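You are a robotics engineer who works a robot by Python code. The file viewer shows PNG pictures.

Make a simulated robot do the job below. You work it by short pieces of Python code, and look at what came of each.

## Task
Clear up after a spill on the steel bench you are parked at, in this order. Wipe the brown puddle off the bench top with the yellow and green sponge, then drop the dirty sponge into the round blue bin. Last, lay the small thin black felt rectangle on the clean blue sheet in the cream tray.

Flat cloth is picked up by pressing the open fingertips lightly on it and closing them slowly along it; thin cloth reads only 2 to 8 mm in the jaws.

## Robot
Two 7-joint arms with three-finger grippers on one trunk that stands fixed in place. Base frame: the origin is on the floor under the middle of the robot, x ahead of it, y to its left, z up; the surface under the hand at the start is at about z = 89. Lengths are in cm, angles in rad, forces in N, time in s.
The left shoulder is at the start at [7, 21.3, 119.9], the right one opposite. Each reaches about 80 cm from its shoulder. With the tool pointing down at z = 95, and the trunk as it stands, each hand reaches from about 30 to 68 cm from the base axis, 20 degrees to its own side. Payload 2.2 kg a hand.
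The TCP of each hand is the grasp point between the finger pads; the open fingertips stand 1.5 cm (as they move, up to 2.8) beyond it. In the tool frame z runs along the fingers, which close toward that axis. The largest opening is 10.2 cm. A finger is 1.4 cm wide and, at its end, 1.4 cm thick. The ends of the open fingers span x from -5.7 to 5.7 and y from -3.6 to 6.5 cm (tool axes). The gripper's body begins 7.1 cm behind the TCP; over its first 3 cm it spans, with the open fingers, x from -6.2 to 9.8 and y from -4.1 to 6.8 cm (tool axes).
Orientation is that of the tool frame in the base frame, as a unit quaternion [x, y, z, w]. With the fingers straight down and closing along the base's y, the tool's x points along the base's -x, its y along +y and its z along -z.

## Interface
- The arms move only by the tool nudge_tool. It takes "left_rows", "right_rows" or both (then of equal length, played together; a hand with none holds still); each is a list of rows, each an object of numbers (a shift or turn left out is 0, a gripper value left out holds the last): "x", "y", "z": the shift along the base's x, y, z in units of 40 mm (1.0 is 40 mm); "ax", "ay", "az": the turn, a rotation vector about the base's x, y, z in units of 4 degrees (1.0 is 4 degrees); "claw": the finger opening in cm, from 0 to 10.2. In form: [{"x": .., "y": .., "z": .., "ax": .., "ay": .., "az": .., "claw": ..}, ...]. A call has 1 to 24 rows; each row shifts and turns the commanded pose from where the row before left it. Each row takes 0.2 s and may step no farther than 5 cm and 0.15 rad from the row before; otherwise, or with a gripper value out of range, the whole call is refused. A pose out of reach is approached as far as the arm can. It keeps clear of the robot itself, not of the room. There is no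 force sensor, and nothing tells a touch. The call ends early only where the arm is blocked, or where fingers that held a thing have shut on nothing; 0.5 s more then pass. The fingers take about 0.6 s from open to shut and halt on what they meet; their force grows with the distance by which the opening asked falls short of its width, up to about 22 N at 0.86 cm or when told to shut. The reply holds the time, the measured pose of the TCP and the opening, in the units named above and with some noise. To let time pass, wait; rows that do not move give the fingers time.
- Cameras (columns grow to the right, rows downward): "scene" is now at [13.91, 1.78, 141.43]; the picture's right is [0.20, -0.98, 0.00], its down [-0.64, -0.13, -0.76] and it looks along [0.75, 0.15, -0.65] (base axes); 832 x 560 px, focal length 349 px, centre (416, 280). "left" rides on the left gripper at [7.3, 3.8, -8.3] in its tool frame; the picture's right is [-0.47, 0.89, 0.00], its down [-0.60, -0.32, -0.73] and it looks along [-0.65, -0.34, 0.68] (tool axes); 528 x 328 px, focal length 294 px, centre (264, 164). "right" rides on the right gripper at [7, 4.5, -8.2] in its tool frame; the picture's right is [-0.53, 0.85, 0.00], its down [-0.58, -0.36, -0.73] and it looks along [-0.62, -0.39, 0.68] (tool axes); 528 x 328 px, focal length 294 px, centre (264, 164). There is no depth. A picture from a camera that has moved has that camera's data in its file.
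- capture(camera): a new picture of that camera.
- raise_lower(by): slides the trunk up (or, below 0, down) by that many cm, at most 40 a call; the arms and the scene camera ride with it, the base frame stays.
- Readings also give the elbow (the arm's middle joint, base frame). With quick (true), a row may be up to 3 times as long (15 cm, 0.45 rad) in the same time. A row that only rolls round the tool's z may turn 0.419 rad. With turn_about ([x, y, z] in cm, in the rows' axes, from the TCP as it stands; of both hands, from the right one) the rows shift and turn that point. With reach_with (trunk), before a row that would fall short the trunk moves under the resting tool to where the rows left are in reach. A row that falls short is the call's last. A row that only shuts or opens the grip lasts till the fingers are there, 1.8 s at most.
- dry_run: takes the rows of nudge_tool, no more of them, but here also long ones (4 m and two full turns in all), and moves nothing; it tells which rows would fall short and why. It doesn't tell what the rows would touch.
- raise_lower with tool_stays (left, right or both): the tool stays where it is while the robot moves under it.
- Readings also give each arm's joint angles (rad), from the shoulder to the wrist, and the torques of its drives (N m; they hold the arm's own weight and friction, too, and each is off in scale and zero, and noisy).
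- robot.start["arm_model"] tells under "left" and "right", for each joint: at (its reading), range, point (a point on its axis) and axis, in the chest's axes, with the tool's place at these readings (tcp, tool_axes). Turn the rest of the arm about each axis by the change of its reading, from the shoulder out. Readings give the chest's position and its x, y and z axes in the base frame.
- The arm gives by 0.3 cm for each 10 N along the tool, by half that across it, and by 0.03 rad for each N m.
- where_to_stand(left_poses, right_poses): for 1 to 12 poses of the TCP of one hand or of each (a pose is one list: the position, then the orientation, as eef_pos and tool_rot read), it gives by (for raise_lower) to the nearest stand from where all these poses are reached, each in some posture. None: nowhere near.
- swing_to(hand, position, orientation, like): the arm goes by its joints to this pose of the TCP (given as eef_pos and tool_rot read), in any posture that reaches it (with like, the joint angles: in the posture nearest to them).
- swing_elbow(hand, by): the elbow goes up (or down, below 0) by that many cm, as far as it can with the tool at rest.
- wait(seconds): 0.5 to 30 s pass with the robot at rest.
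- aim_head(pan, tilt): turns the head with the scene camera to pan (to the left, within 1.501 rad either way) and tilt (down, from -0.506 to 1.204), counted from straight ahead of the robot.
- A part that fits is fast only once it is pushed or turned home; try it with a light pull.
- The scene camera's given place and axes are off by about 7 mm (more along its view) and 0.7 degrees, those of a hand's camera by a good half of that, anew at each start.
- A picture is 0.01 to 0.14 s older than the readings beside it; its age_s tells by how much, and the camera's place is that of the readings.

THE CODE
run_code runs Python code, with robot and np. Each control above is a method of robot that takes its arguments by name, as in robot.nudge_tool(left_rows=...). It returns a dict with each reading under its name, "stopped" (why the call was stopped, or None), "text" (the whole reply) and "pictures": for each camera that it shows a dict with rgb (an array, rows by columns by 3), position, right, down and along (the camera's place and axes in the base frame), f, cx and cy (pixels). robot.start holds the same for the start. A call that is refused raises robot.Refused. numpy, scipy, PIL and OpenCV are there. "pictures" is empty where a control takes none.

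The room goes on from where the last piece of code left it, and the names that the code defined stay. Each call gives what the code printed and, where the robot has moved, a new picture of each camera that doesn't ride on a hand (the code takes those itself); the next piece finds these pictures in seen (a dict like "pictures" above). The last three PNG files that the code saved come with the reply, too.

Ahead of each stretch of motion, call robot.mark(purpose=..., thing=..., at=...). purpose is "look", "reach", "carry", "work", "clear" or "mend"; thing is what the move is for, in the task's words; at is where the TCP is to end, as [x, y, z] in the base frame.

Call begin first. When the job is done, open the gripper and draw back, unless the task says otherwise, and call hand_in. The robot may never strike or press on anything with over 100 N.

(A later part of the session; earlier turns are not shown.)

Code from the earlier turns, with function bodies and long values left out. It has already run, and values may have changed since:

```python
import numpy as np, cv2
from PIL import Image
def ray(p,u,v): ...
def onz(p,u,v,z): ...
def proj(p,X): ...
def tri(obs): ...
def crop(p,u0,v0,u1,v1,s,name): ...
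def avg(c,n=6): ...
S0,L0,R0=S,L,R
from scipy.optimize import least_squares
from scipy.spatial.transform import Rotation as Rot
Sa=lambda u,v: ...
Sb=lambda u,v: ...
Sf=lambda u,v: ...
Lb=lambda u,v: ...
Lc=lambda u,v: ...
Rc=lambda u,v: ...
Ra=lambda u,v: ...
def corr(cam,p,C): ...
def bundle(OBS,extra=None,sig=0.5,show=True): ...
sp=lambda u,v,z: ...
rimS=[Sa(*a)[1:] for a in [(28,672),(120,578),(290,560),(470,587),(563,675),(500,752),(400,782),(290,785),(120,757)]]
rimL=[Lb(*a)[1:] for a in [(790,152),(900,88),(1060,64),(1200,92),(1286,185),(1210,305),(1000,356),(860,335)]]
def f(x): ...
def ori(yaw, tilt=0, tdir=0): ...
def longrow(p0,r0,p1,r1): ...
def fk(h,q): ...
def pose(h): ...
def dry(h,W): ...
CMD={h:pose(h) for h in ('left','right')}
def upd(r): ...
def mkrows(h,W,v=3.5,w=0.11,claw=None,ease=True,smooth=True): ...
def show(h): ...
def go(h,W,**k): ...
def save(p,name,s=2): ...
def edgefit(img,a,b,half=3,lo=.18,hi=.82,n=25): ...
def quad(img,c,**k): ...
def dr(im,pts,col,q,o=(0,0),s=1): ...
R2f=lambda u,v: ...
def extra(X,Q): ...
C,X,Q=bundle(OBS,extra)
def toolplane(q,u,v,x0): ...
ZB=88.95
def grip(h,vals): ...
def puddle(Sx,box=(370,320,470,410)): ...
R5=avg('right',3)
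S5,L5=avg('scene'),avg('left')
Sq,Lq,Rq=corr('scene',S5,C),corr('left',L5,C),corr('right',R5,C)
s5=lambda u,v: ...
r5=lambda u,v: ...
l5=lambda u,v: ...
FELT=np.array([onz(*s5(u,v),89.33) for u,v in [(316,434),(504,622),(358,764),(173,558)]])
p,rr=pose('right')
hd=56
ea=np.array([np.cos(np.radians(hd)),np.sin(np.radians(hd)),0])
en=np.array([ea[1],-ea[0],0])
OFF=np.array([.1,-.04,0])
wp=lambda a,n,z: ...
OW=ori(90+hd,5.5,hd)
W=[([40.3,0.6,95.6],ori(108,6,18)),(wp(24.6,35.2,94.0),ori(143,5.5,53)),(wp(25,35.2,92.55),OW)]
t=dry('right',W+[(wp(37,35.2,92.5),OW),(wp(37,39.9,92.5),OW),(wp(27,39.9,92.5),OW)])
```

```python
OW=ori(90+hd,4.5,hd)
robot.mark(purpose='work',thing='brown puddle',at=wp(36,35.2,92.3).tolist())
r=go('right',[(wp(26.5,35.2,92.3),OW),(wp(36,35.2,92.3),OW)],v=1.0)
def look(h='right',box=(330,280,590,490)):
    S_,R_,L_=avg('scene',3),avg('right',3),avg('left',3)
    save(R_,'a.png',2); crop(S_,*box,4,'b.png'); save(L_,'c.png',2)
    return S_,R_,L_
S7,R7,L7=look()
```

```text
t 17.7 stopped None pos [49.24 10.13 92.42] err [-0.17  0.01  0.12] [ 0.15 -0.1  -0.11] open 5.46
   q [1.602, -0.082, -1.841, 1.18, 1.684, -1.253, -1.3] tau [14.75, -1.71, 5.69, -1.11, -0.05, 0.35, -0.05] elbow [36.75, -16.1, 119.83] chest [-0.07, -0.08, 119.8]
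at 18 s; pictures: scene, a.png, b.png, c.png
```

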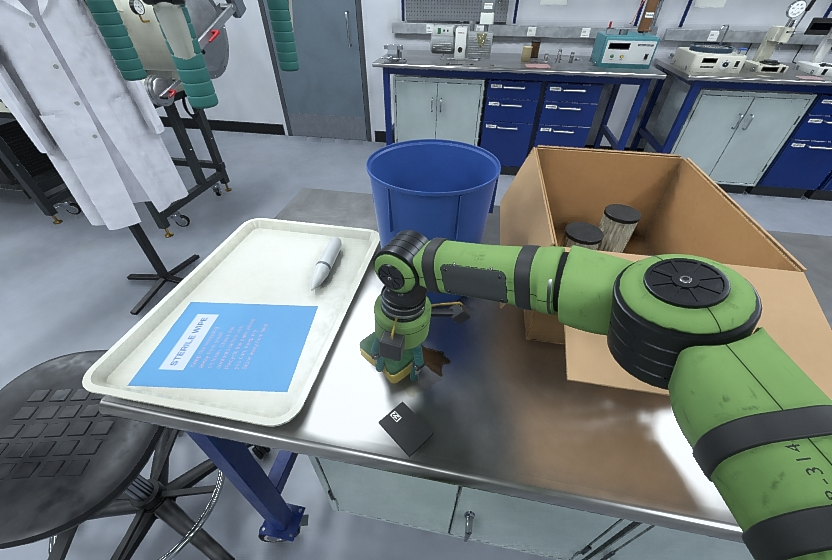

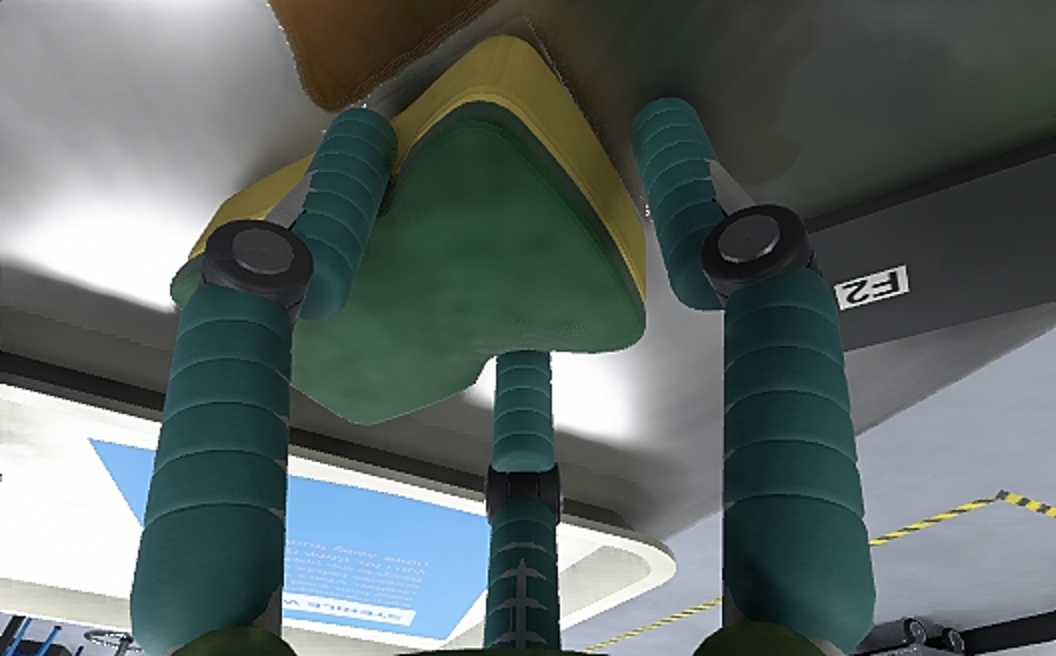

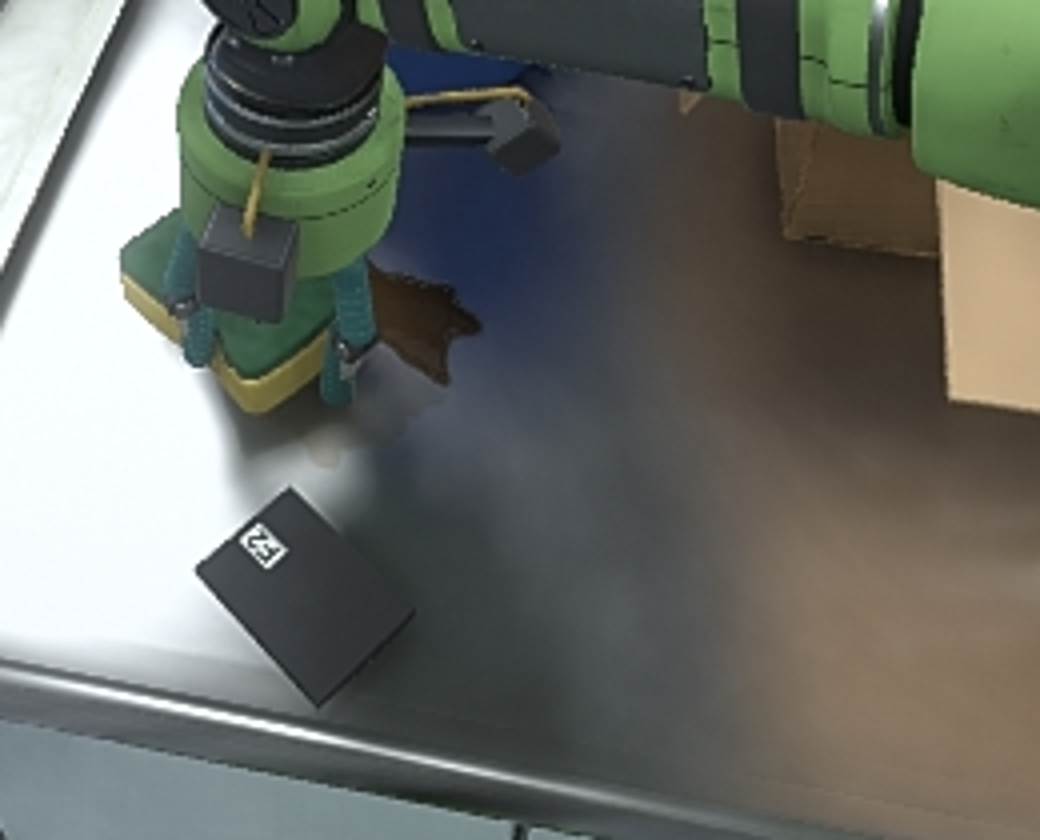

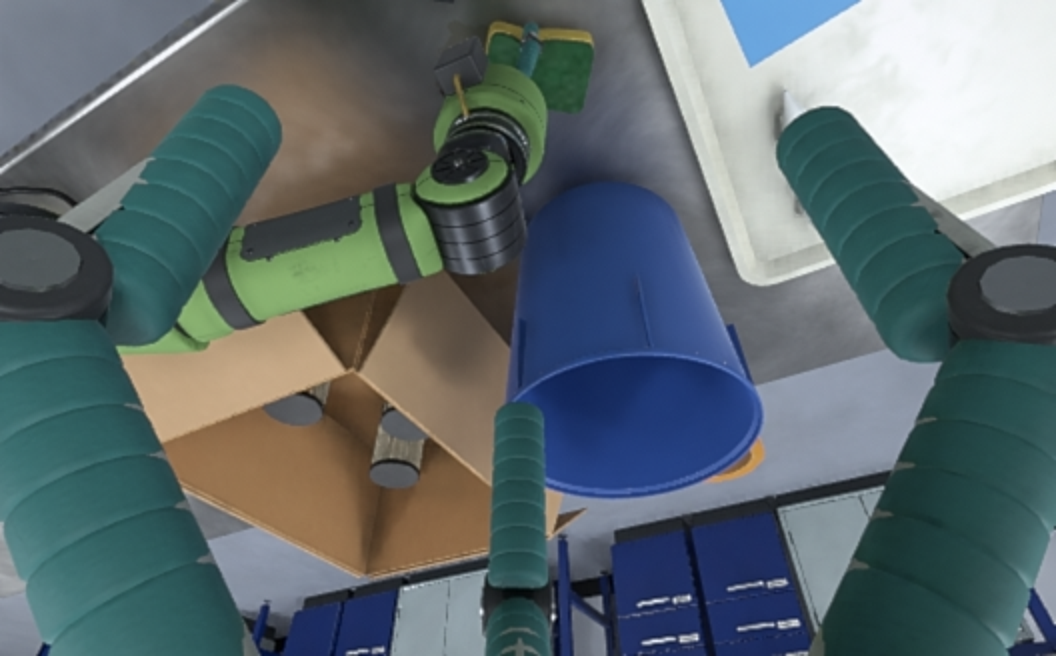

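```python
def topview(Sx,cam='scene',x0=38,x1=62,y0=-8,y1=20,s=30,z=None):
    q=corr(cam,Sx,C); xs=np.arange(x1,x0,-1/s); ys=np.arange(y1,y0,-1/s)
    XX,YY=np.meshgrid(xs,ys,indexing='ij'); uv=proj(q,np.c_[XX.ravel(),YY.ravel(),np.full(XX.size,ZB if z is None else z)]).reshape(*XX.shape,2).astype(np.float32)-.5
    im=cv2.remap(Sx['rgb'],uv[...,0],uv[...,1],cv2.INTER_CUBIC)
    for x in range(int(x0),int(x1)+1,2):
        cv2.putText(im,str(x),(2,int((x1-x)*s)+4),0,.4,(255,0,0),1)
        for y in range(int(y0),int(y1)+1,2): cv2.circle(im,(int((y1-y)*s),int((x1-x)*s)),1,(255,0,0),-1)
    for y in range(int(y0),int(y1)+1,2): cv2.putText(im,str(y),(int((y1-y)*s)-6,12),0,.4,(255,0,0),1)
    return im
Image.fromarray(topview(S7)).save('a.png')
q=corr('scene',S7,C)
for u,v in [(372,263),(452,285),(482,327),(447,385),(380,340),(320,462)]:
    x=onz(q,330+u/4,280+v/4,ZB);print(x,round(x@ea,1),round(x@en,1))
q=corr('right',R7,C)
for u,v in [(335,110),(272,2),(495,2)]:
    x=onz(q,u/2,v/2,ZB);print(x,round(x@ea,1),round(x@en,1))
```

```text
[54.84  7.18 88.95] 36.6 41.5
[54.27  3.34 88.95] 33.1 43.1
[52.2   1.73 88.95] 30.6 42.3
[48.9   2.89 88.95] 29.7 38.9
[50.66  6.11 88.95] 33.4 38.6
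[44.27  7.58 88.95] 31.0 32.5
[53.6  10.2  88.95] 38.4 38.7
[55.09  8.47 88.95] 37.8 40.9
[51.23  6.65 88.95] 34.2 38.8
at 18 s; pictures: a.png
```

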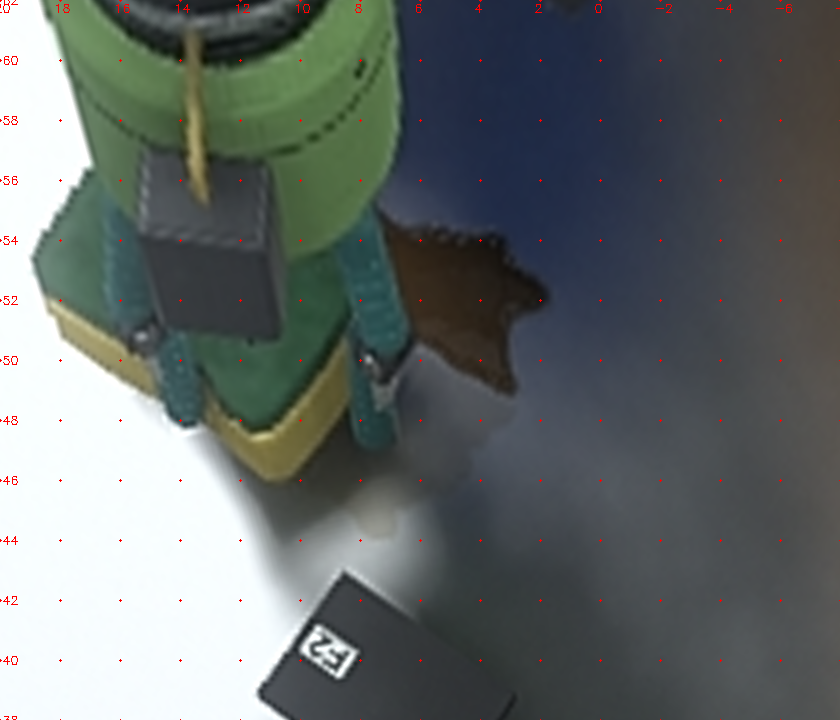

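```python
W=[(wp(37,38.3,92.3),OW),(wp(35.5,41.3,92.3),OW),(wp(22,41.3,92.3),OW)]
t=dry('right',W);print(t)
if 'every row' in t:
    robot.mark(purpose='work',thing='brown puddle',at=W[-1][0].tolist())
    r=go('right',W,v=.95)
    S8,R8,L8=look()
```

```text
every row is in reach
t 22.8 stopped None pos [46.67 -4.85 92.47] err [0.03 0.05 0.17] [ 0.22 -0.24 -0.23] open 5.5
   q [1.674, 0.419, -1.909, 1.737, 1.587, -1.183, -1.241] tau [14.25, -0.3, 5.54, 0.01, 0.26, -0.28, -0.03] elbow [35.74, -30.82, 122.01] chest [-0.05, 0.05, 119.94]
at 23 s; pictures: scene, a.png, b.png, c.png
```

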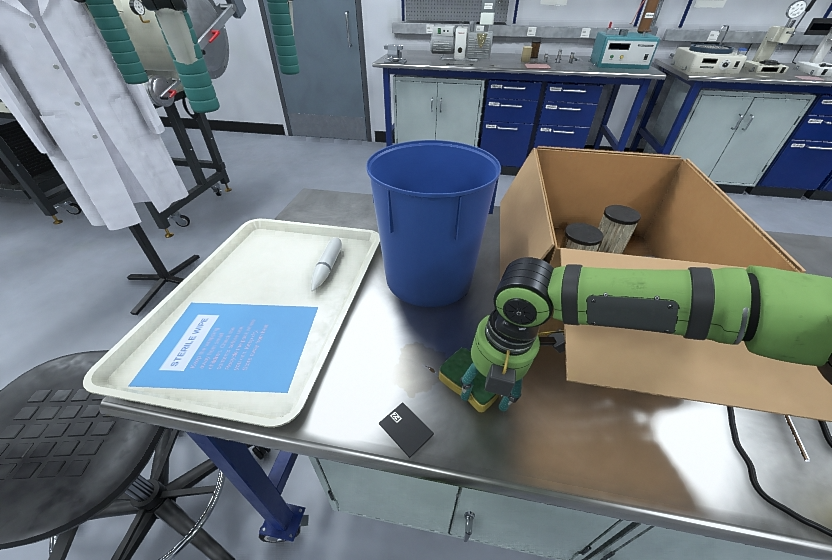

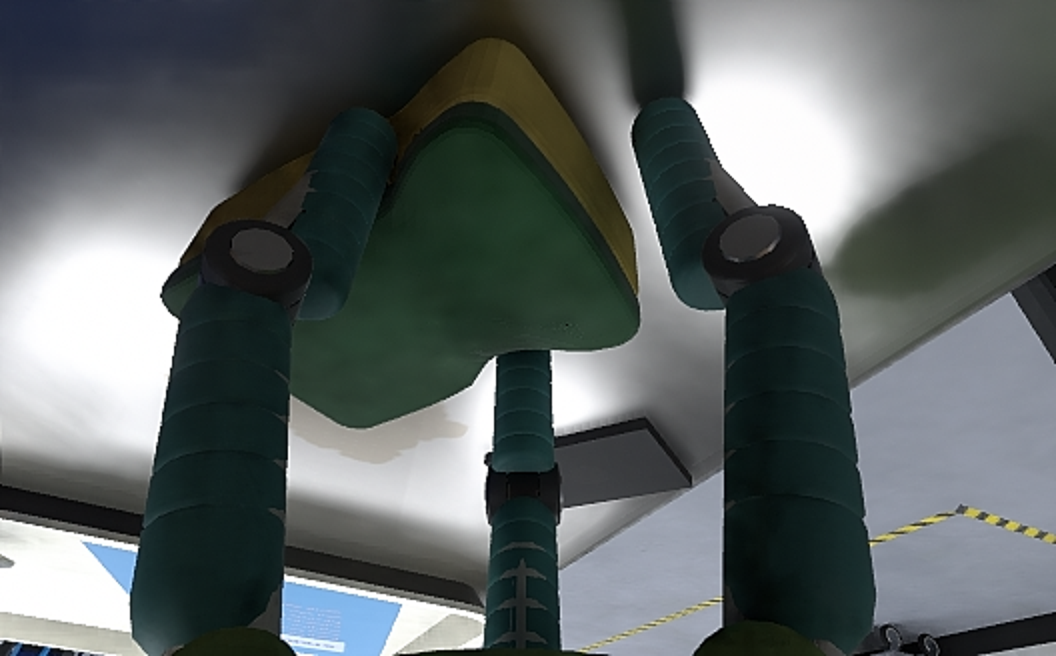

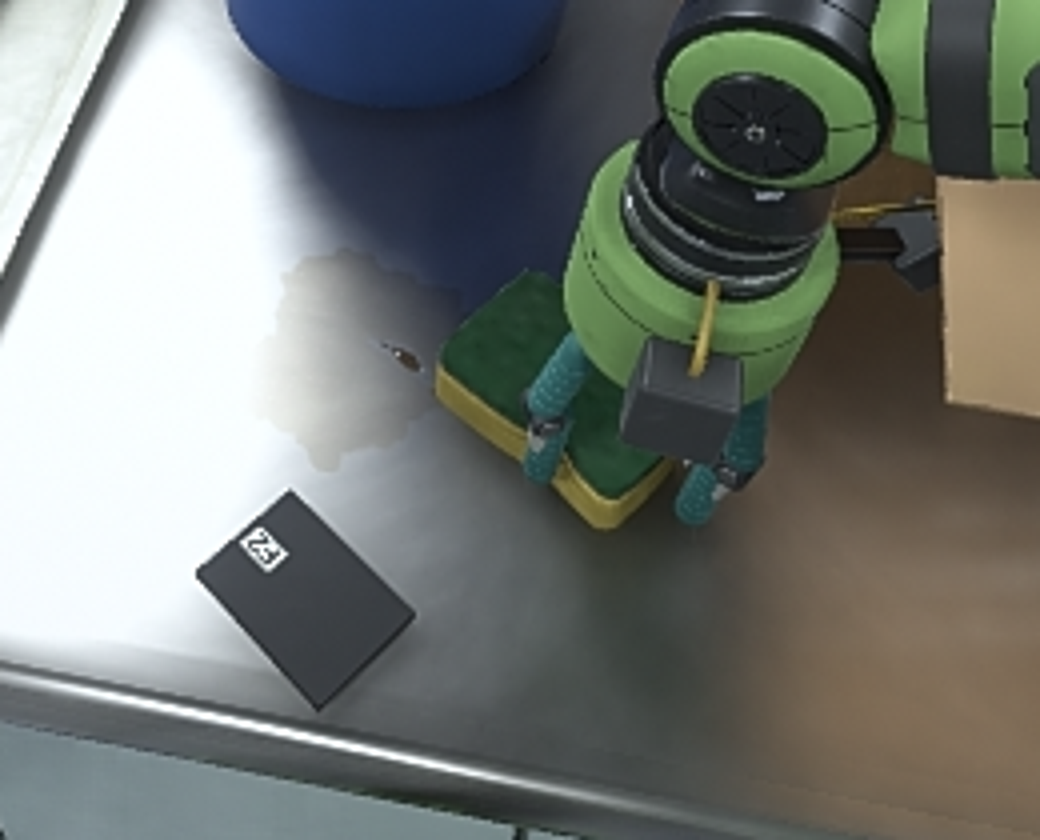

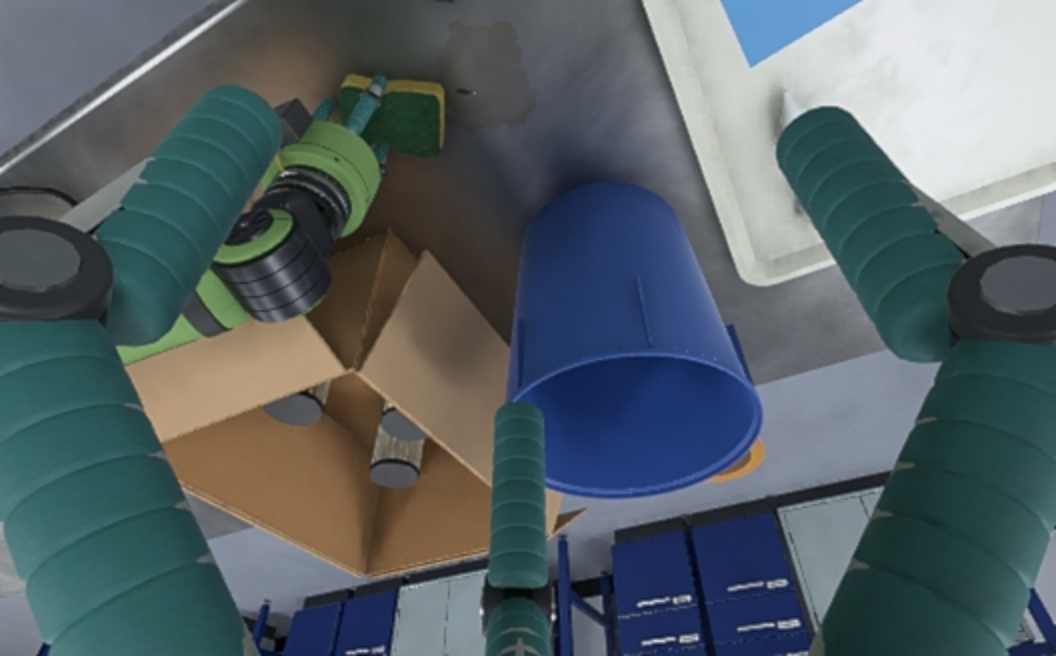

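```python
robot.mark(purpose='work',thing='brown puddle',at=wp(22,40.5,92.25).tolist())
r=go('right',[(wp(22,37.5,92.25),OW),(wp(24.5,35.1,92.25),OW),(wp(35,35.1,92.25),OW),(wp(37,37.8,92.25),OW)],v=1.1)
if not r['stopped']:
    r=go('right',[(wp(35,40.5,92.25),OW),(wp(21.5,40.5,92.25),OW)],v=1.1)
S9,R9,L9=look()
```

```text
t 27.3 stopped None pos [52.06  9.38 92.33] err [-0.07 -0.12  0.08] [ 0.07  0.04 -0.11] open 5.5
   q [1.562, -0.105, -1.808, 1.03, 1.676, -1.285, -1.422] tau [15.66, -1.31, 5.17, -1.15, -0.22, 0.16, -0.03] elbow [36.72, -15.56, 118.88] chest [-0.09, 0.03, 119.93]
t 31.0 stopped None pos [45.67 -4.7  92.21] err [-0.03  0.16 -0.04] [ 0.3  -0.39 -0.12] open 5.5
   q [1.665, 0.431, -1.897, 1.778, 1.562, -1.194, -1.204] tau [14.14, -0.44, 5.34, 0.15, 0.33, -0.28, -0.04] elbow [35.33, -31.54, 121.56] chest [-0.05, 0.04, 119.92]
at 31 s; pictures: scene, a.png, b.png, c.png
```

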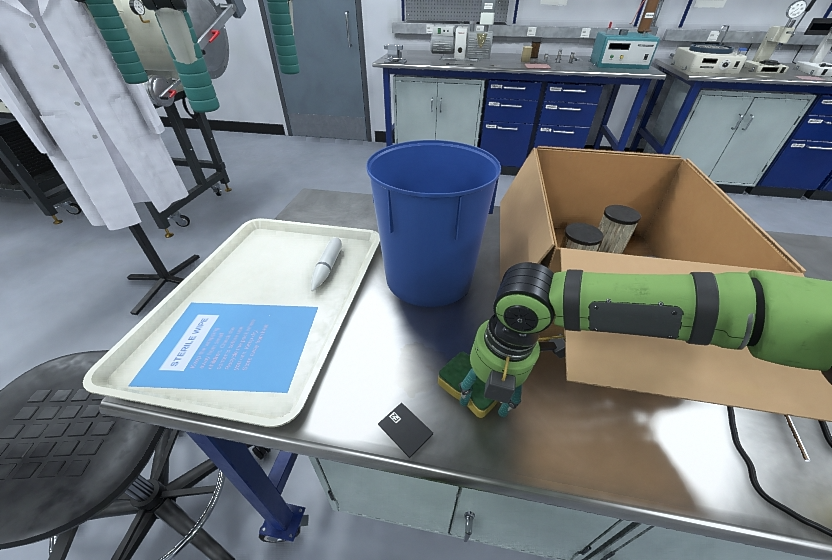

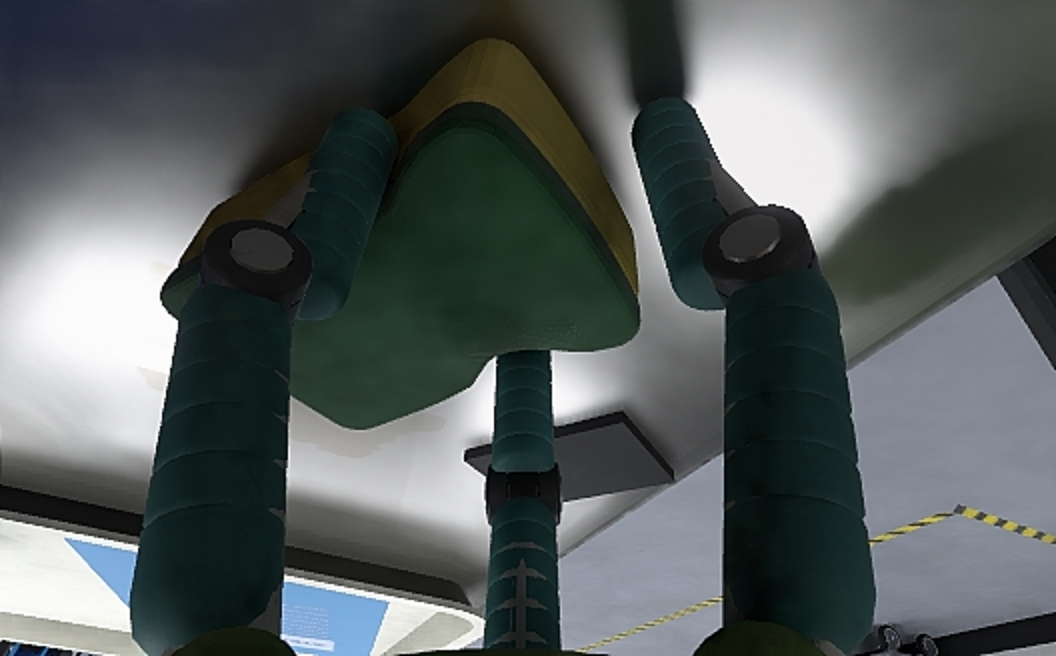

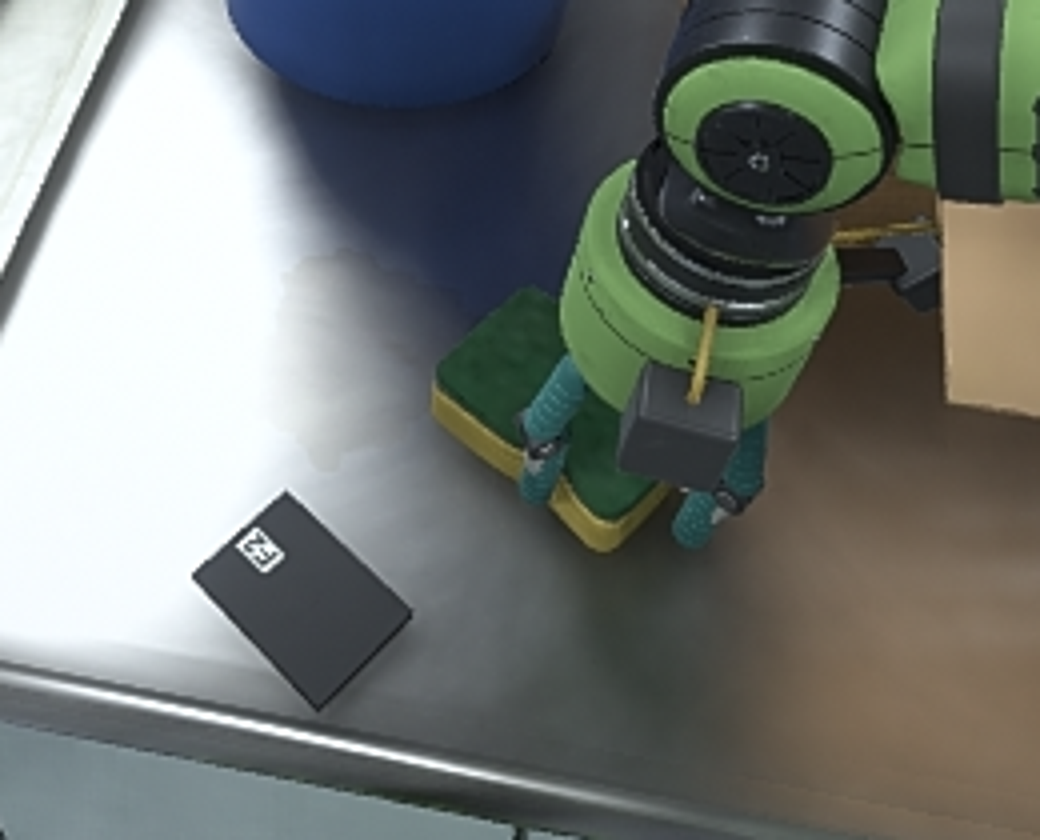

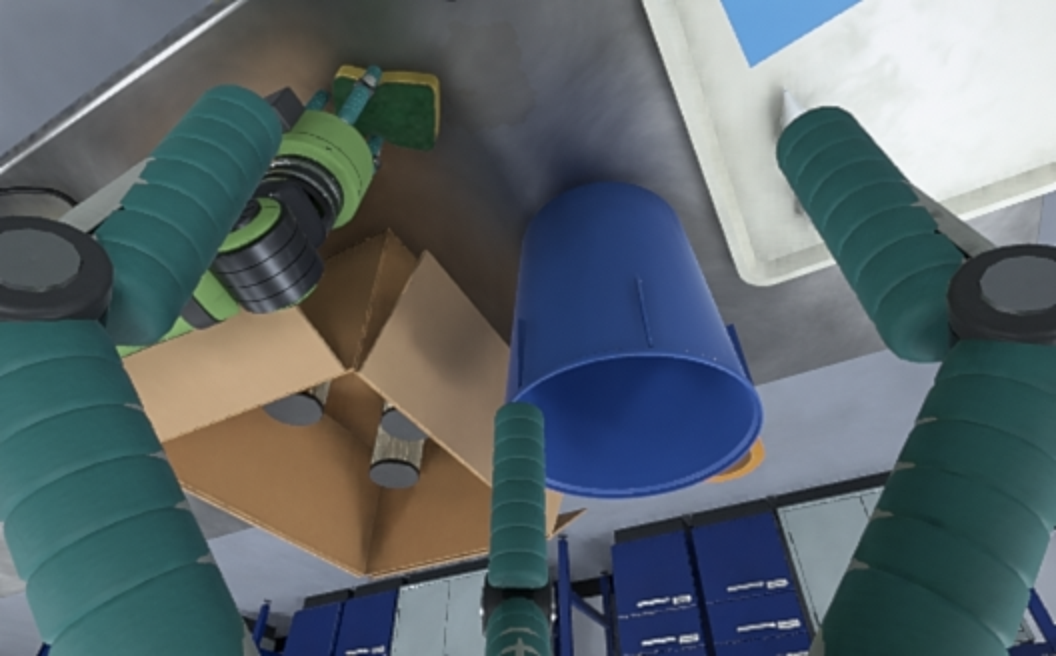

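```python
robot.mark(purpose='work',thing='brown puddle',at=wp(23,35.5,92.25).tolist())
W=[(wp(26,40.9,92.25),OW),(wp(35,40.9,92.25),OW),(wp(37,38.2,92.25),OW),(wp(35,35.5,92.25),OW),(wp(23,35.5,92.25),OW)]
r=go('right',W,v=1.45)
S10,R10,L10=look()
```

```text
t 36.3 stopped None pos [42.31 -0.76 92.35] err [-0.08  0.06  0.1 ] [ 0.44 -0.32 -0.  ] open 5.5
   q [1.688, 0.325, -1.916, 1.84, 1.553, -1.169, -1.038] tau [13.97, -0.17, 5.48, -0.09, 0.14, -0.37, 0.01] elbow [36.26, -28.33, 122.25] chest [-0.06, 0.04, 119.97]
at 36 s; pictures: scene, a.png, b.png, c.png
```

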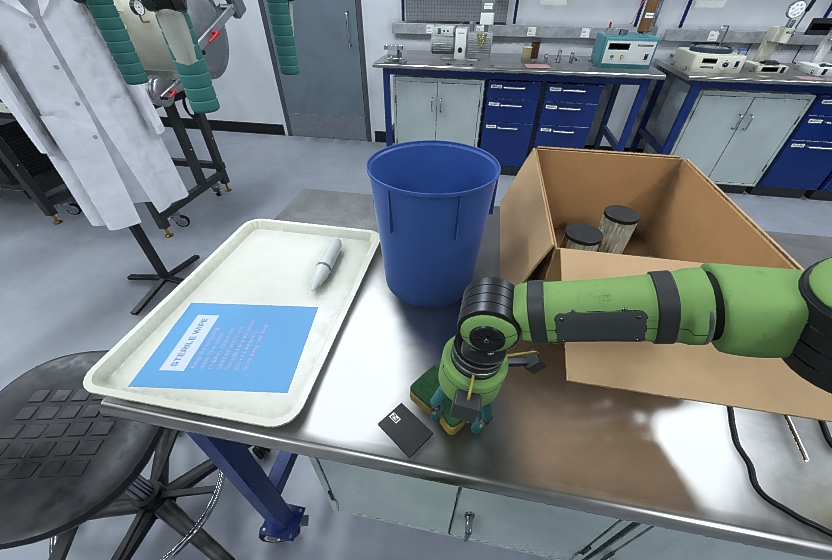

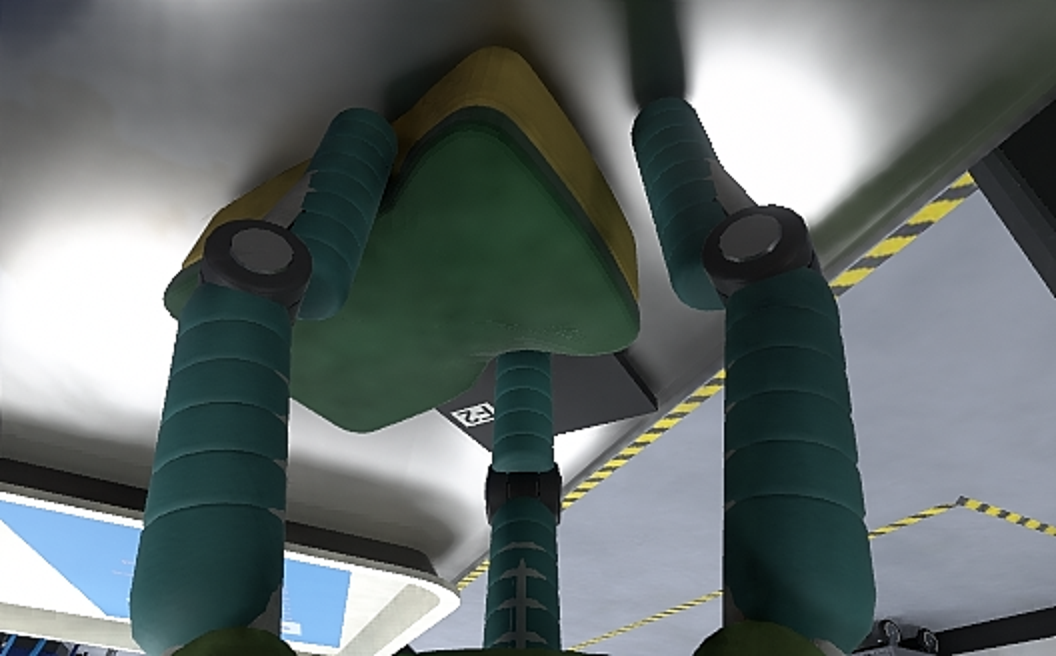

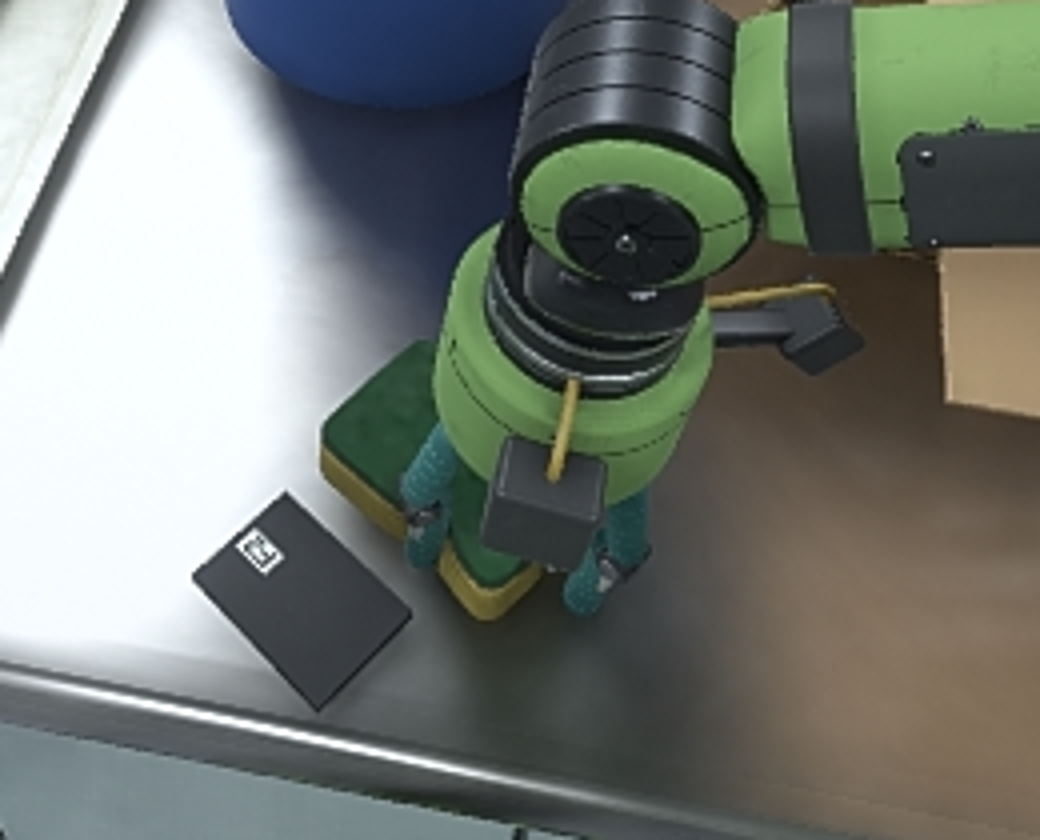

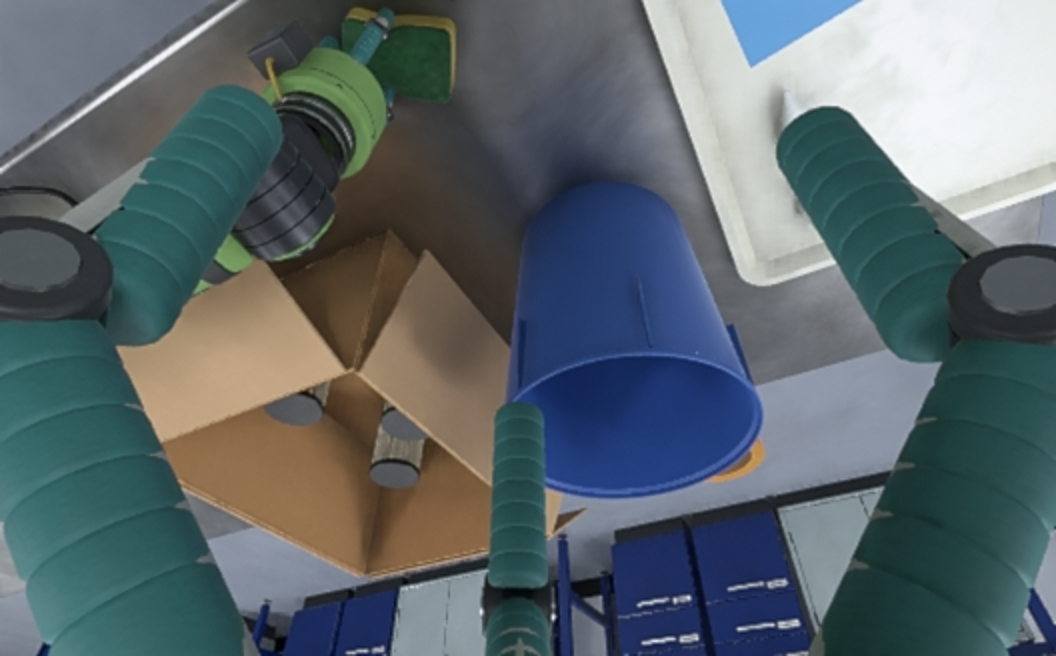

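```python
Sq,Lq=corr('scene',S0,C),corr('left',L0,C)
def f(x): return [np.linalg.norm(onz(q,u,v,x[2])[:2]-x[:2])-x[3] for q,rr in ((Sq,rimS),(Lq,rimL)) for u,v in rr]
s=least_squares(f,[70,10,114,10]);print('bin',s.x,np.abs(s.fun).max()); BIN=s.x
an=np.linspace(0,2*np.pi,24,endpoint=False)
def ring(r,z): return np.c_[r*np.cos(an),r*np.sin(an),0*an+z]
def boxp(ang,r0,r1,w,z0,z1):
    a=np.radians(ang);e=np.array([np.cos(a),np.sin(a),0]);t=np.array([-e[1],e[0],0])
    return np.array([e*r+t*k+[0,0,z] for r in(r0,r1) for k in(-w,w) for z in(z0,z1)])
HAND=np.vstack([ring(4.9,-7.1),ring(4.9,-12),ring(4.5,-18),ring(5,-22),boxp(32,7,10.5,1.6,-7,-10.7),boxp(150,4,6.3,1.5,-7.9,-11.3)])
SPG=np.array([[x,y,z] for x in(-3.5,3.5) for y in(-7.7,-3,1.9) for z in(.8,4.4)])
rim=np.c_[BIN[0]+BIN[3]*np.cos(np.linspace(0,6.28,120)),BIN[1]+BIN[3]*np.sin(np.linspace(0,6.28,120)),np.full(120,BIN[2])]
flap=np.array([X['flapNL']+a*(X['hingeL']-X['flapNL'])+b*(X['flapNR']-X['flapNL']) for a in np.linspace(0,1,25) for b in np.linspace(0,1,33)])
lefth=np.vstack([ring(7,z) for z in range(-2,22,2)])+[36.9,18.7,137]
from scipy.spatial.distance import cdist
def clear(h,rows,pts,obs):
    p,r=CMD[h];p=p.copy();out={k:99 for k in obs}
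    for w in rows:
        for _ in range(3):
            p=p+np.array([w['x'],w['y'],w['z']])*4/3;r=Rot.from_rotvec(np.radians(np.array([w['ax'],w['ay'],w['az']])*4/3))*r
            for k,o in obs.items(): out[k]=min(out[k],round(float(cdist(p+r.apply(pts),o).min()),1))
    return out
OB=ori(146,52,25)
WB=[([44,1.2,97.5],ori(146,6,50)),([48,1.5,114],ori(146,22,28)),([56,2.5,124],ori(146,39,25)),([65,4.7,124.6],ori(146,48,25)),([71,6.5,121.5],OB)]
rows=mkrows('right',WB,v=3.2);print(len(rows),clear('right',rows,np.vstack([HAND,SPG]),dict(rim=rim,flap=flap,left=lefth)))
print('sponge centre',np.array(WB[-1][0])+OB.apply([0,-2.85,2.6]))
print(robot.dry_run(right_rows=rows)['text'])
```

```text
bin [ 75.51   9.21 115.6   12.39] 0.49300970568556046
18 {'rim': 3.5, 'flap': 2.3, 'left': 9.4}
sponge centre [ 73.6    9.33 121.82]
every row is in reach
at 36 s; pictures: scene
```

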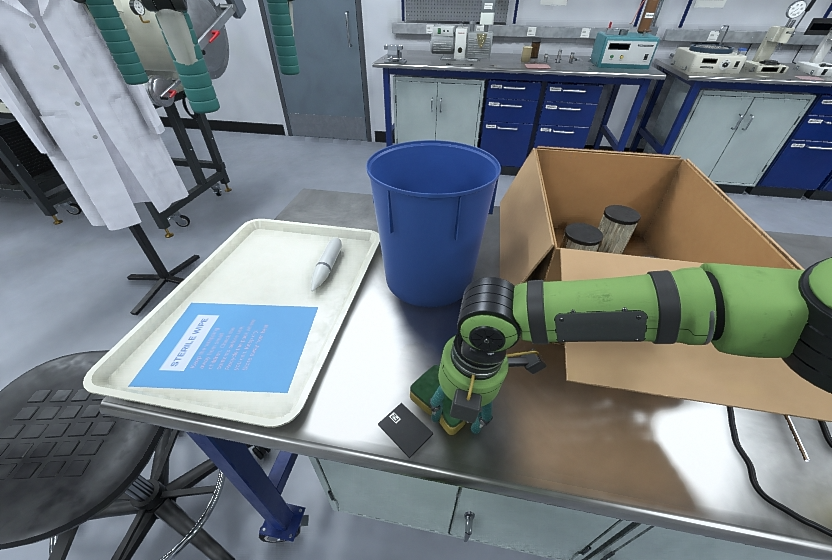

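```python
robot.mark(purpose='carry',thing='dirty sponge',at=[71,6.5,121.5])
r=go('right',WB,v=3.2)
S11,R11,L11=look(box=(330,80,600,300))
```

```text
t 40.4 stopped None pos [ 70.99   6.55 121.45] err [-0.01  0.05 -0.05] [ 0.06  0.04 -0.25] open 5.45
   q [1.892, 0.028, -1.634, 0.873, 1.433, -0.918, -1.576] tau [18.27, 1.09, 4.93, -1.88, -0.52, 1.1, -0.02] elbow [35.38, -19.07, 129.34] chest [-0.04, 0.03, 119.92]
at 40 s; pictures: scene, a.png, b.png, c.png
```

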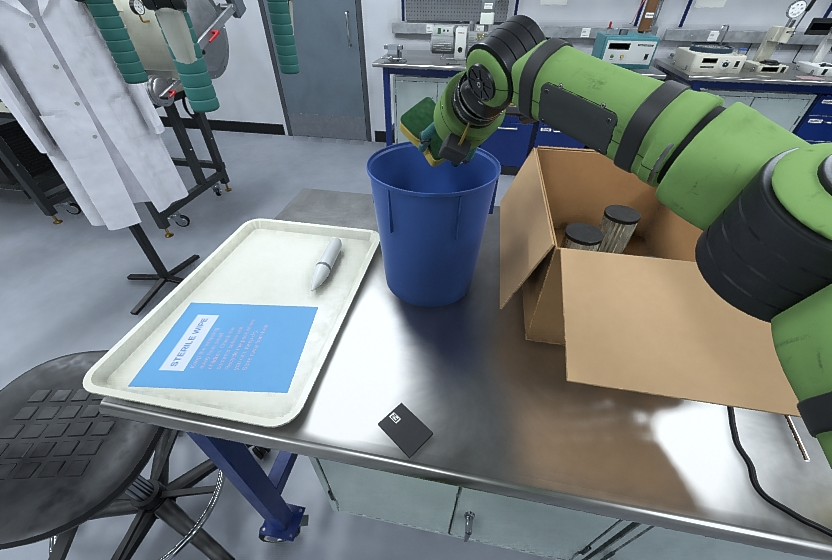

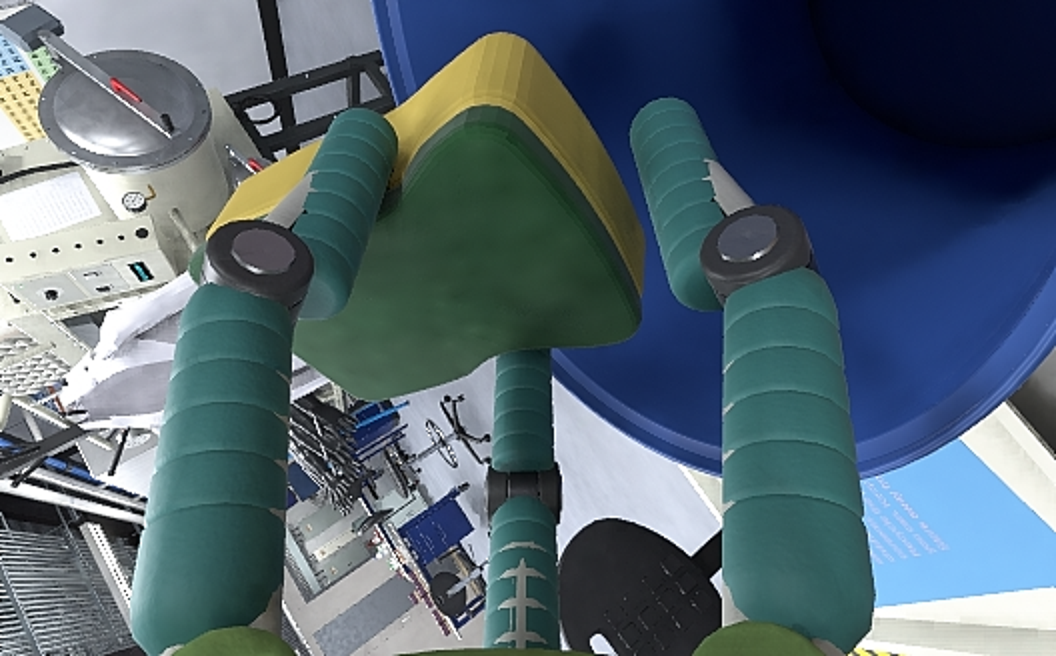

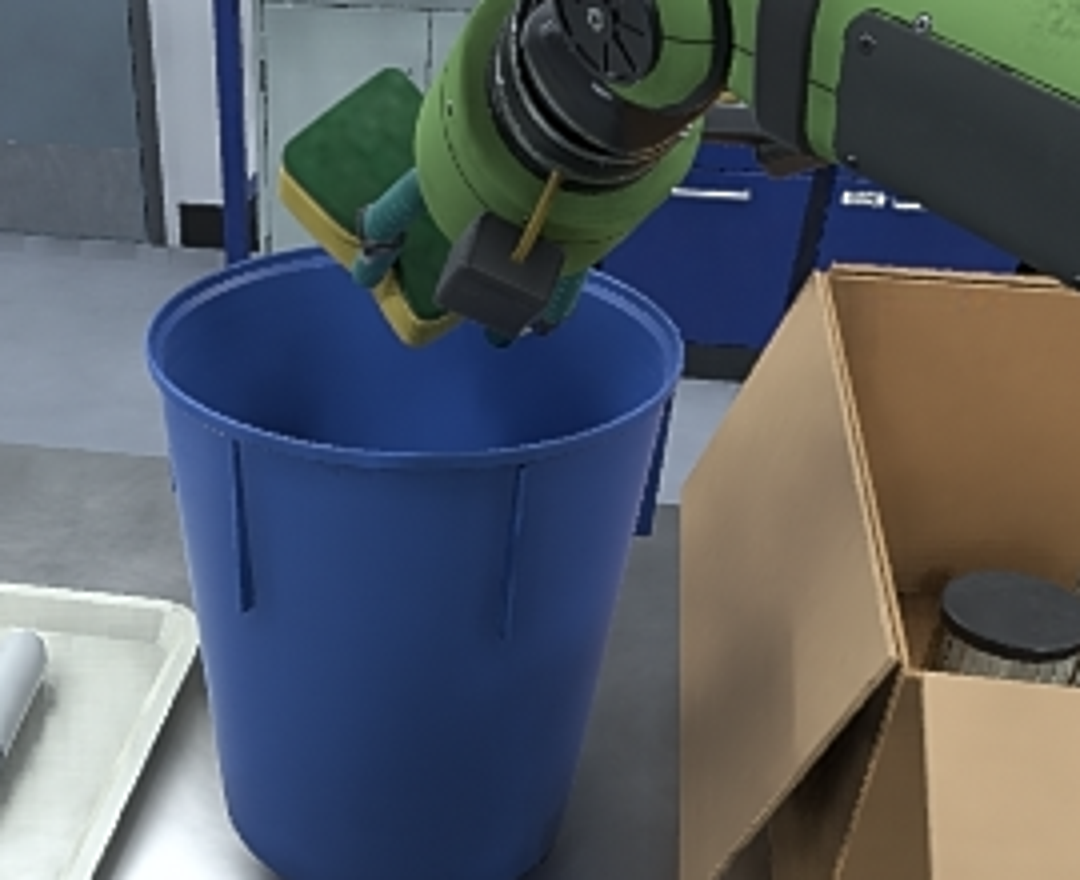

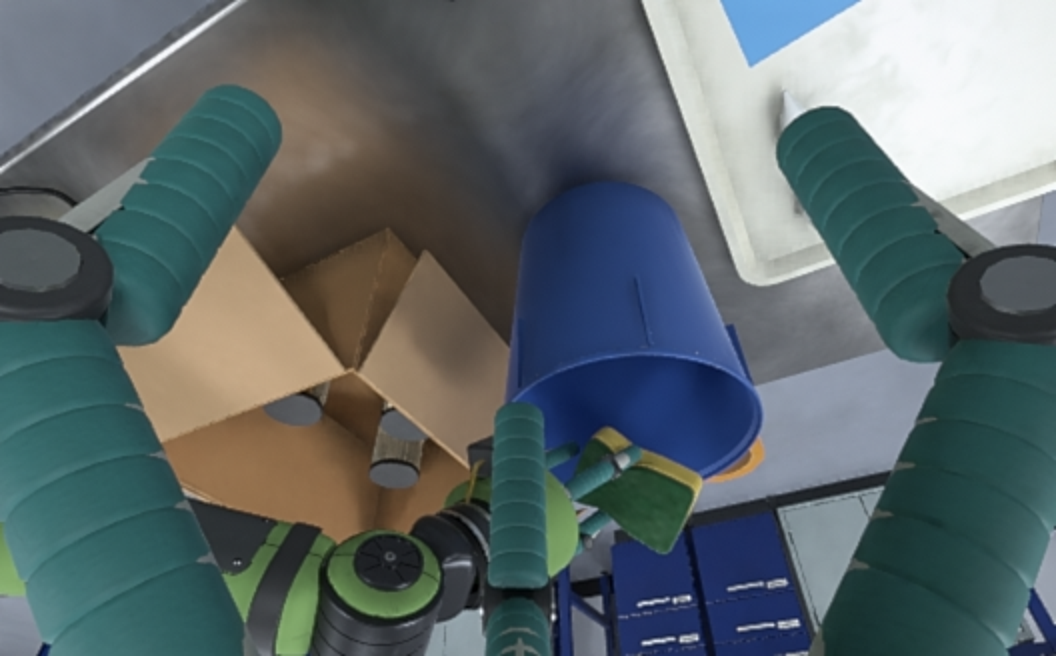

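```python
robot.mark(purpose='clear',thing='dirty sponge',at=[71,6.5,121.5])
r=grip('right',[10.2])
S12,R12,L12=look(box=(330,280,590,490))
```

```text
t 41.1 stopped None pos [ 70.86   6.46 121.54] err [-0.14 -0.04  0.04] [-0.07 -0.03 -0.32] open 9.99
   q [1.894, 0.033, -1.635, 0.881, 1.429, -0.918, -1.569] tau [18.13, 0.18, 5.49, -1.9, -0.47, 1.06, -0.03] elbow [35.83, -19.26, 129.44] chest [-0.04, 0.03, 119.92]
at 41 s; pictures: scene, a.png, b.png, c.png
```

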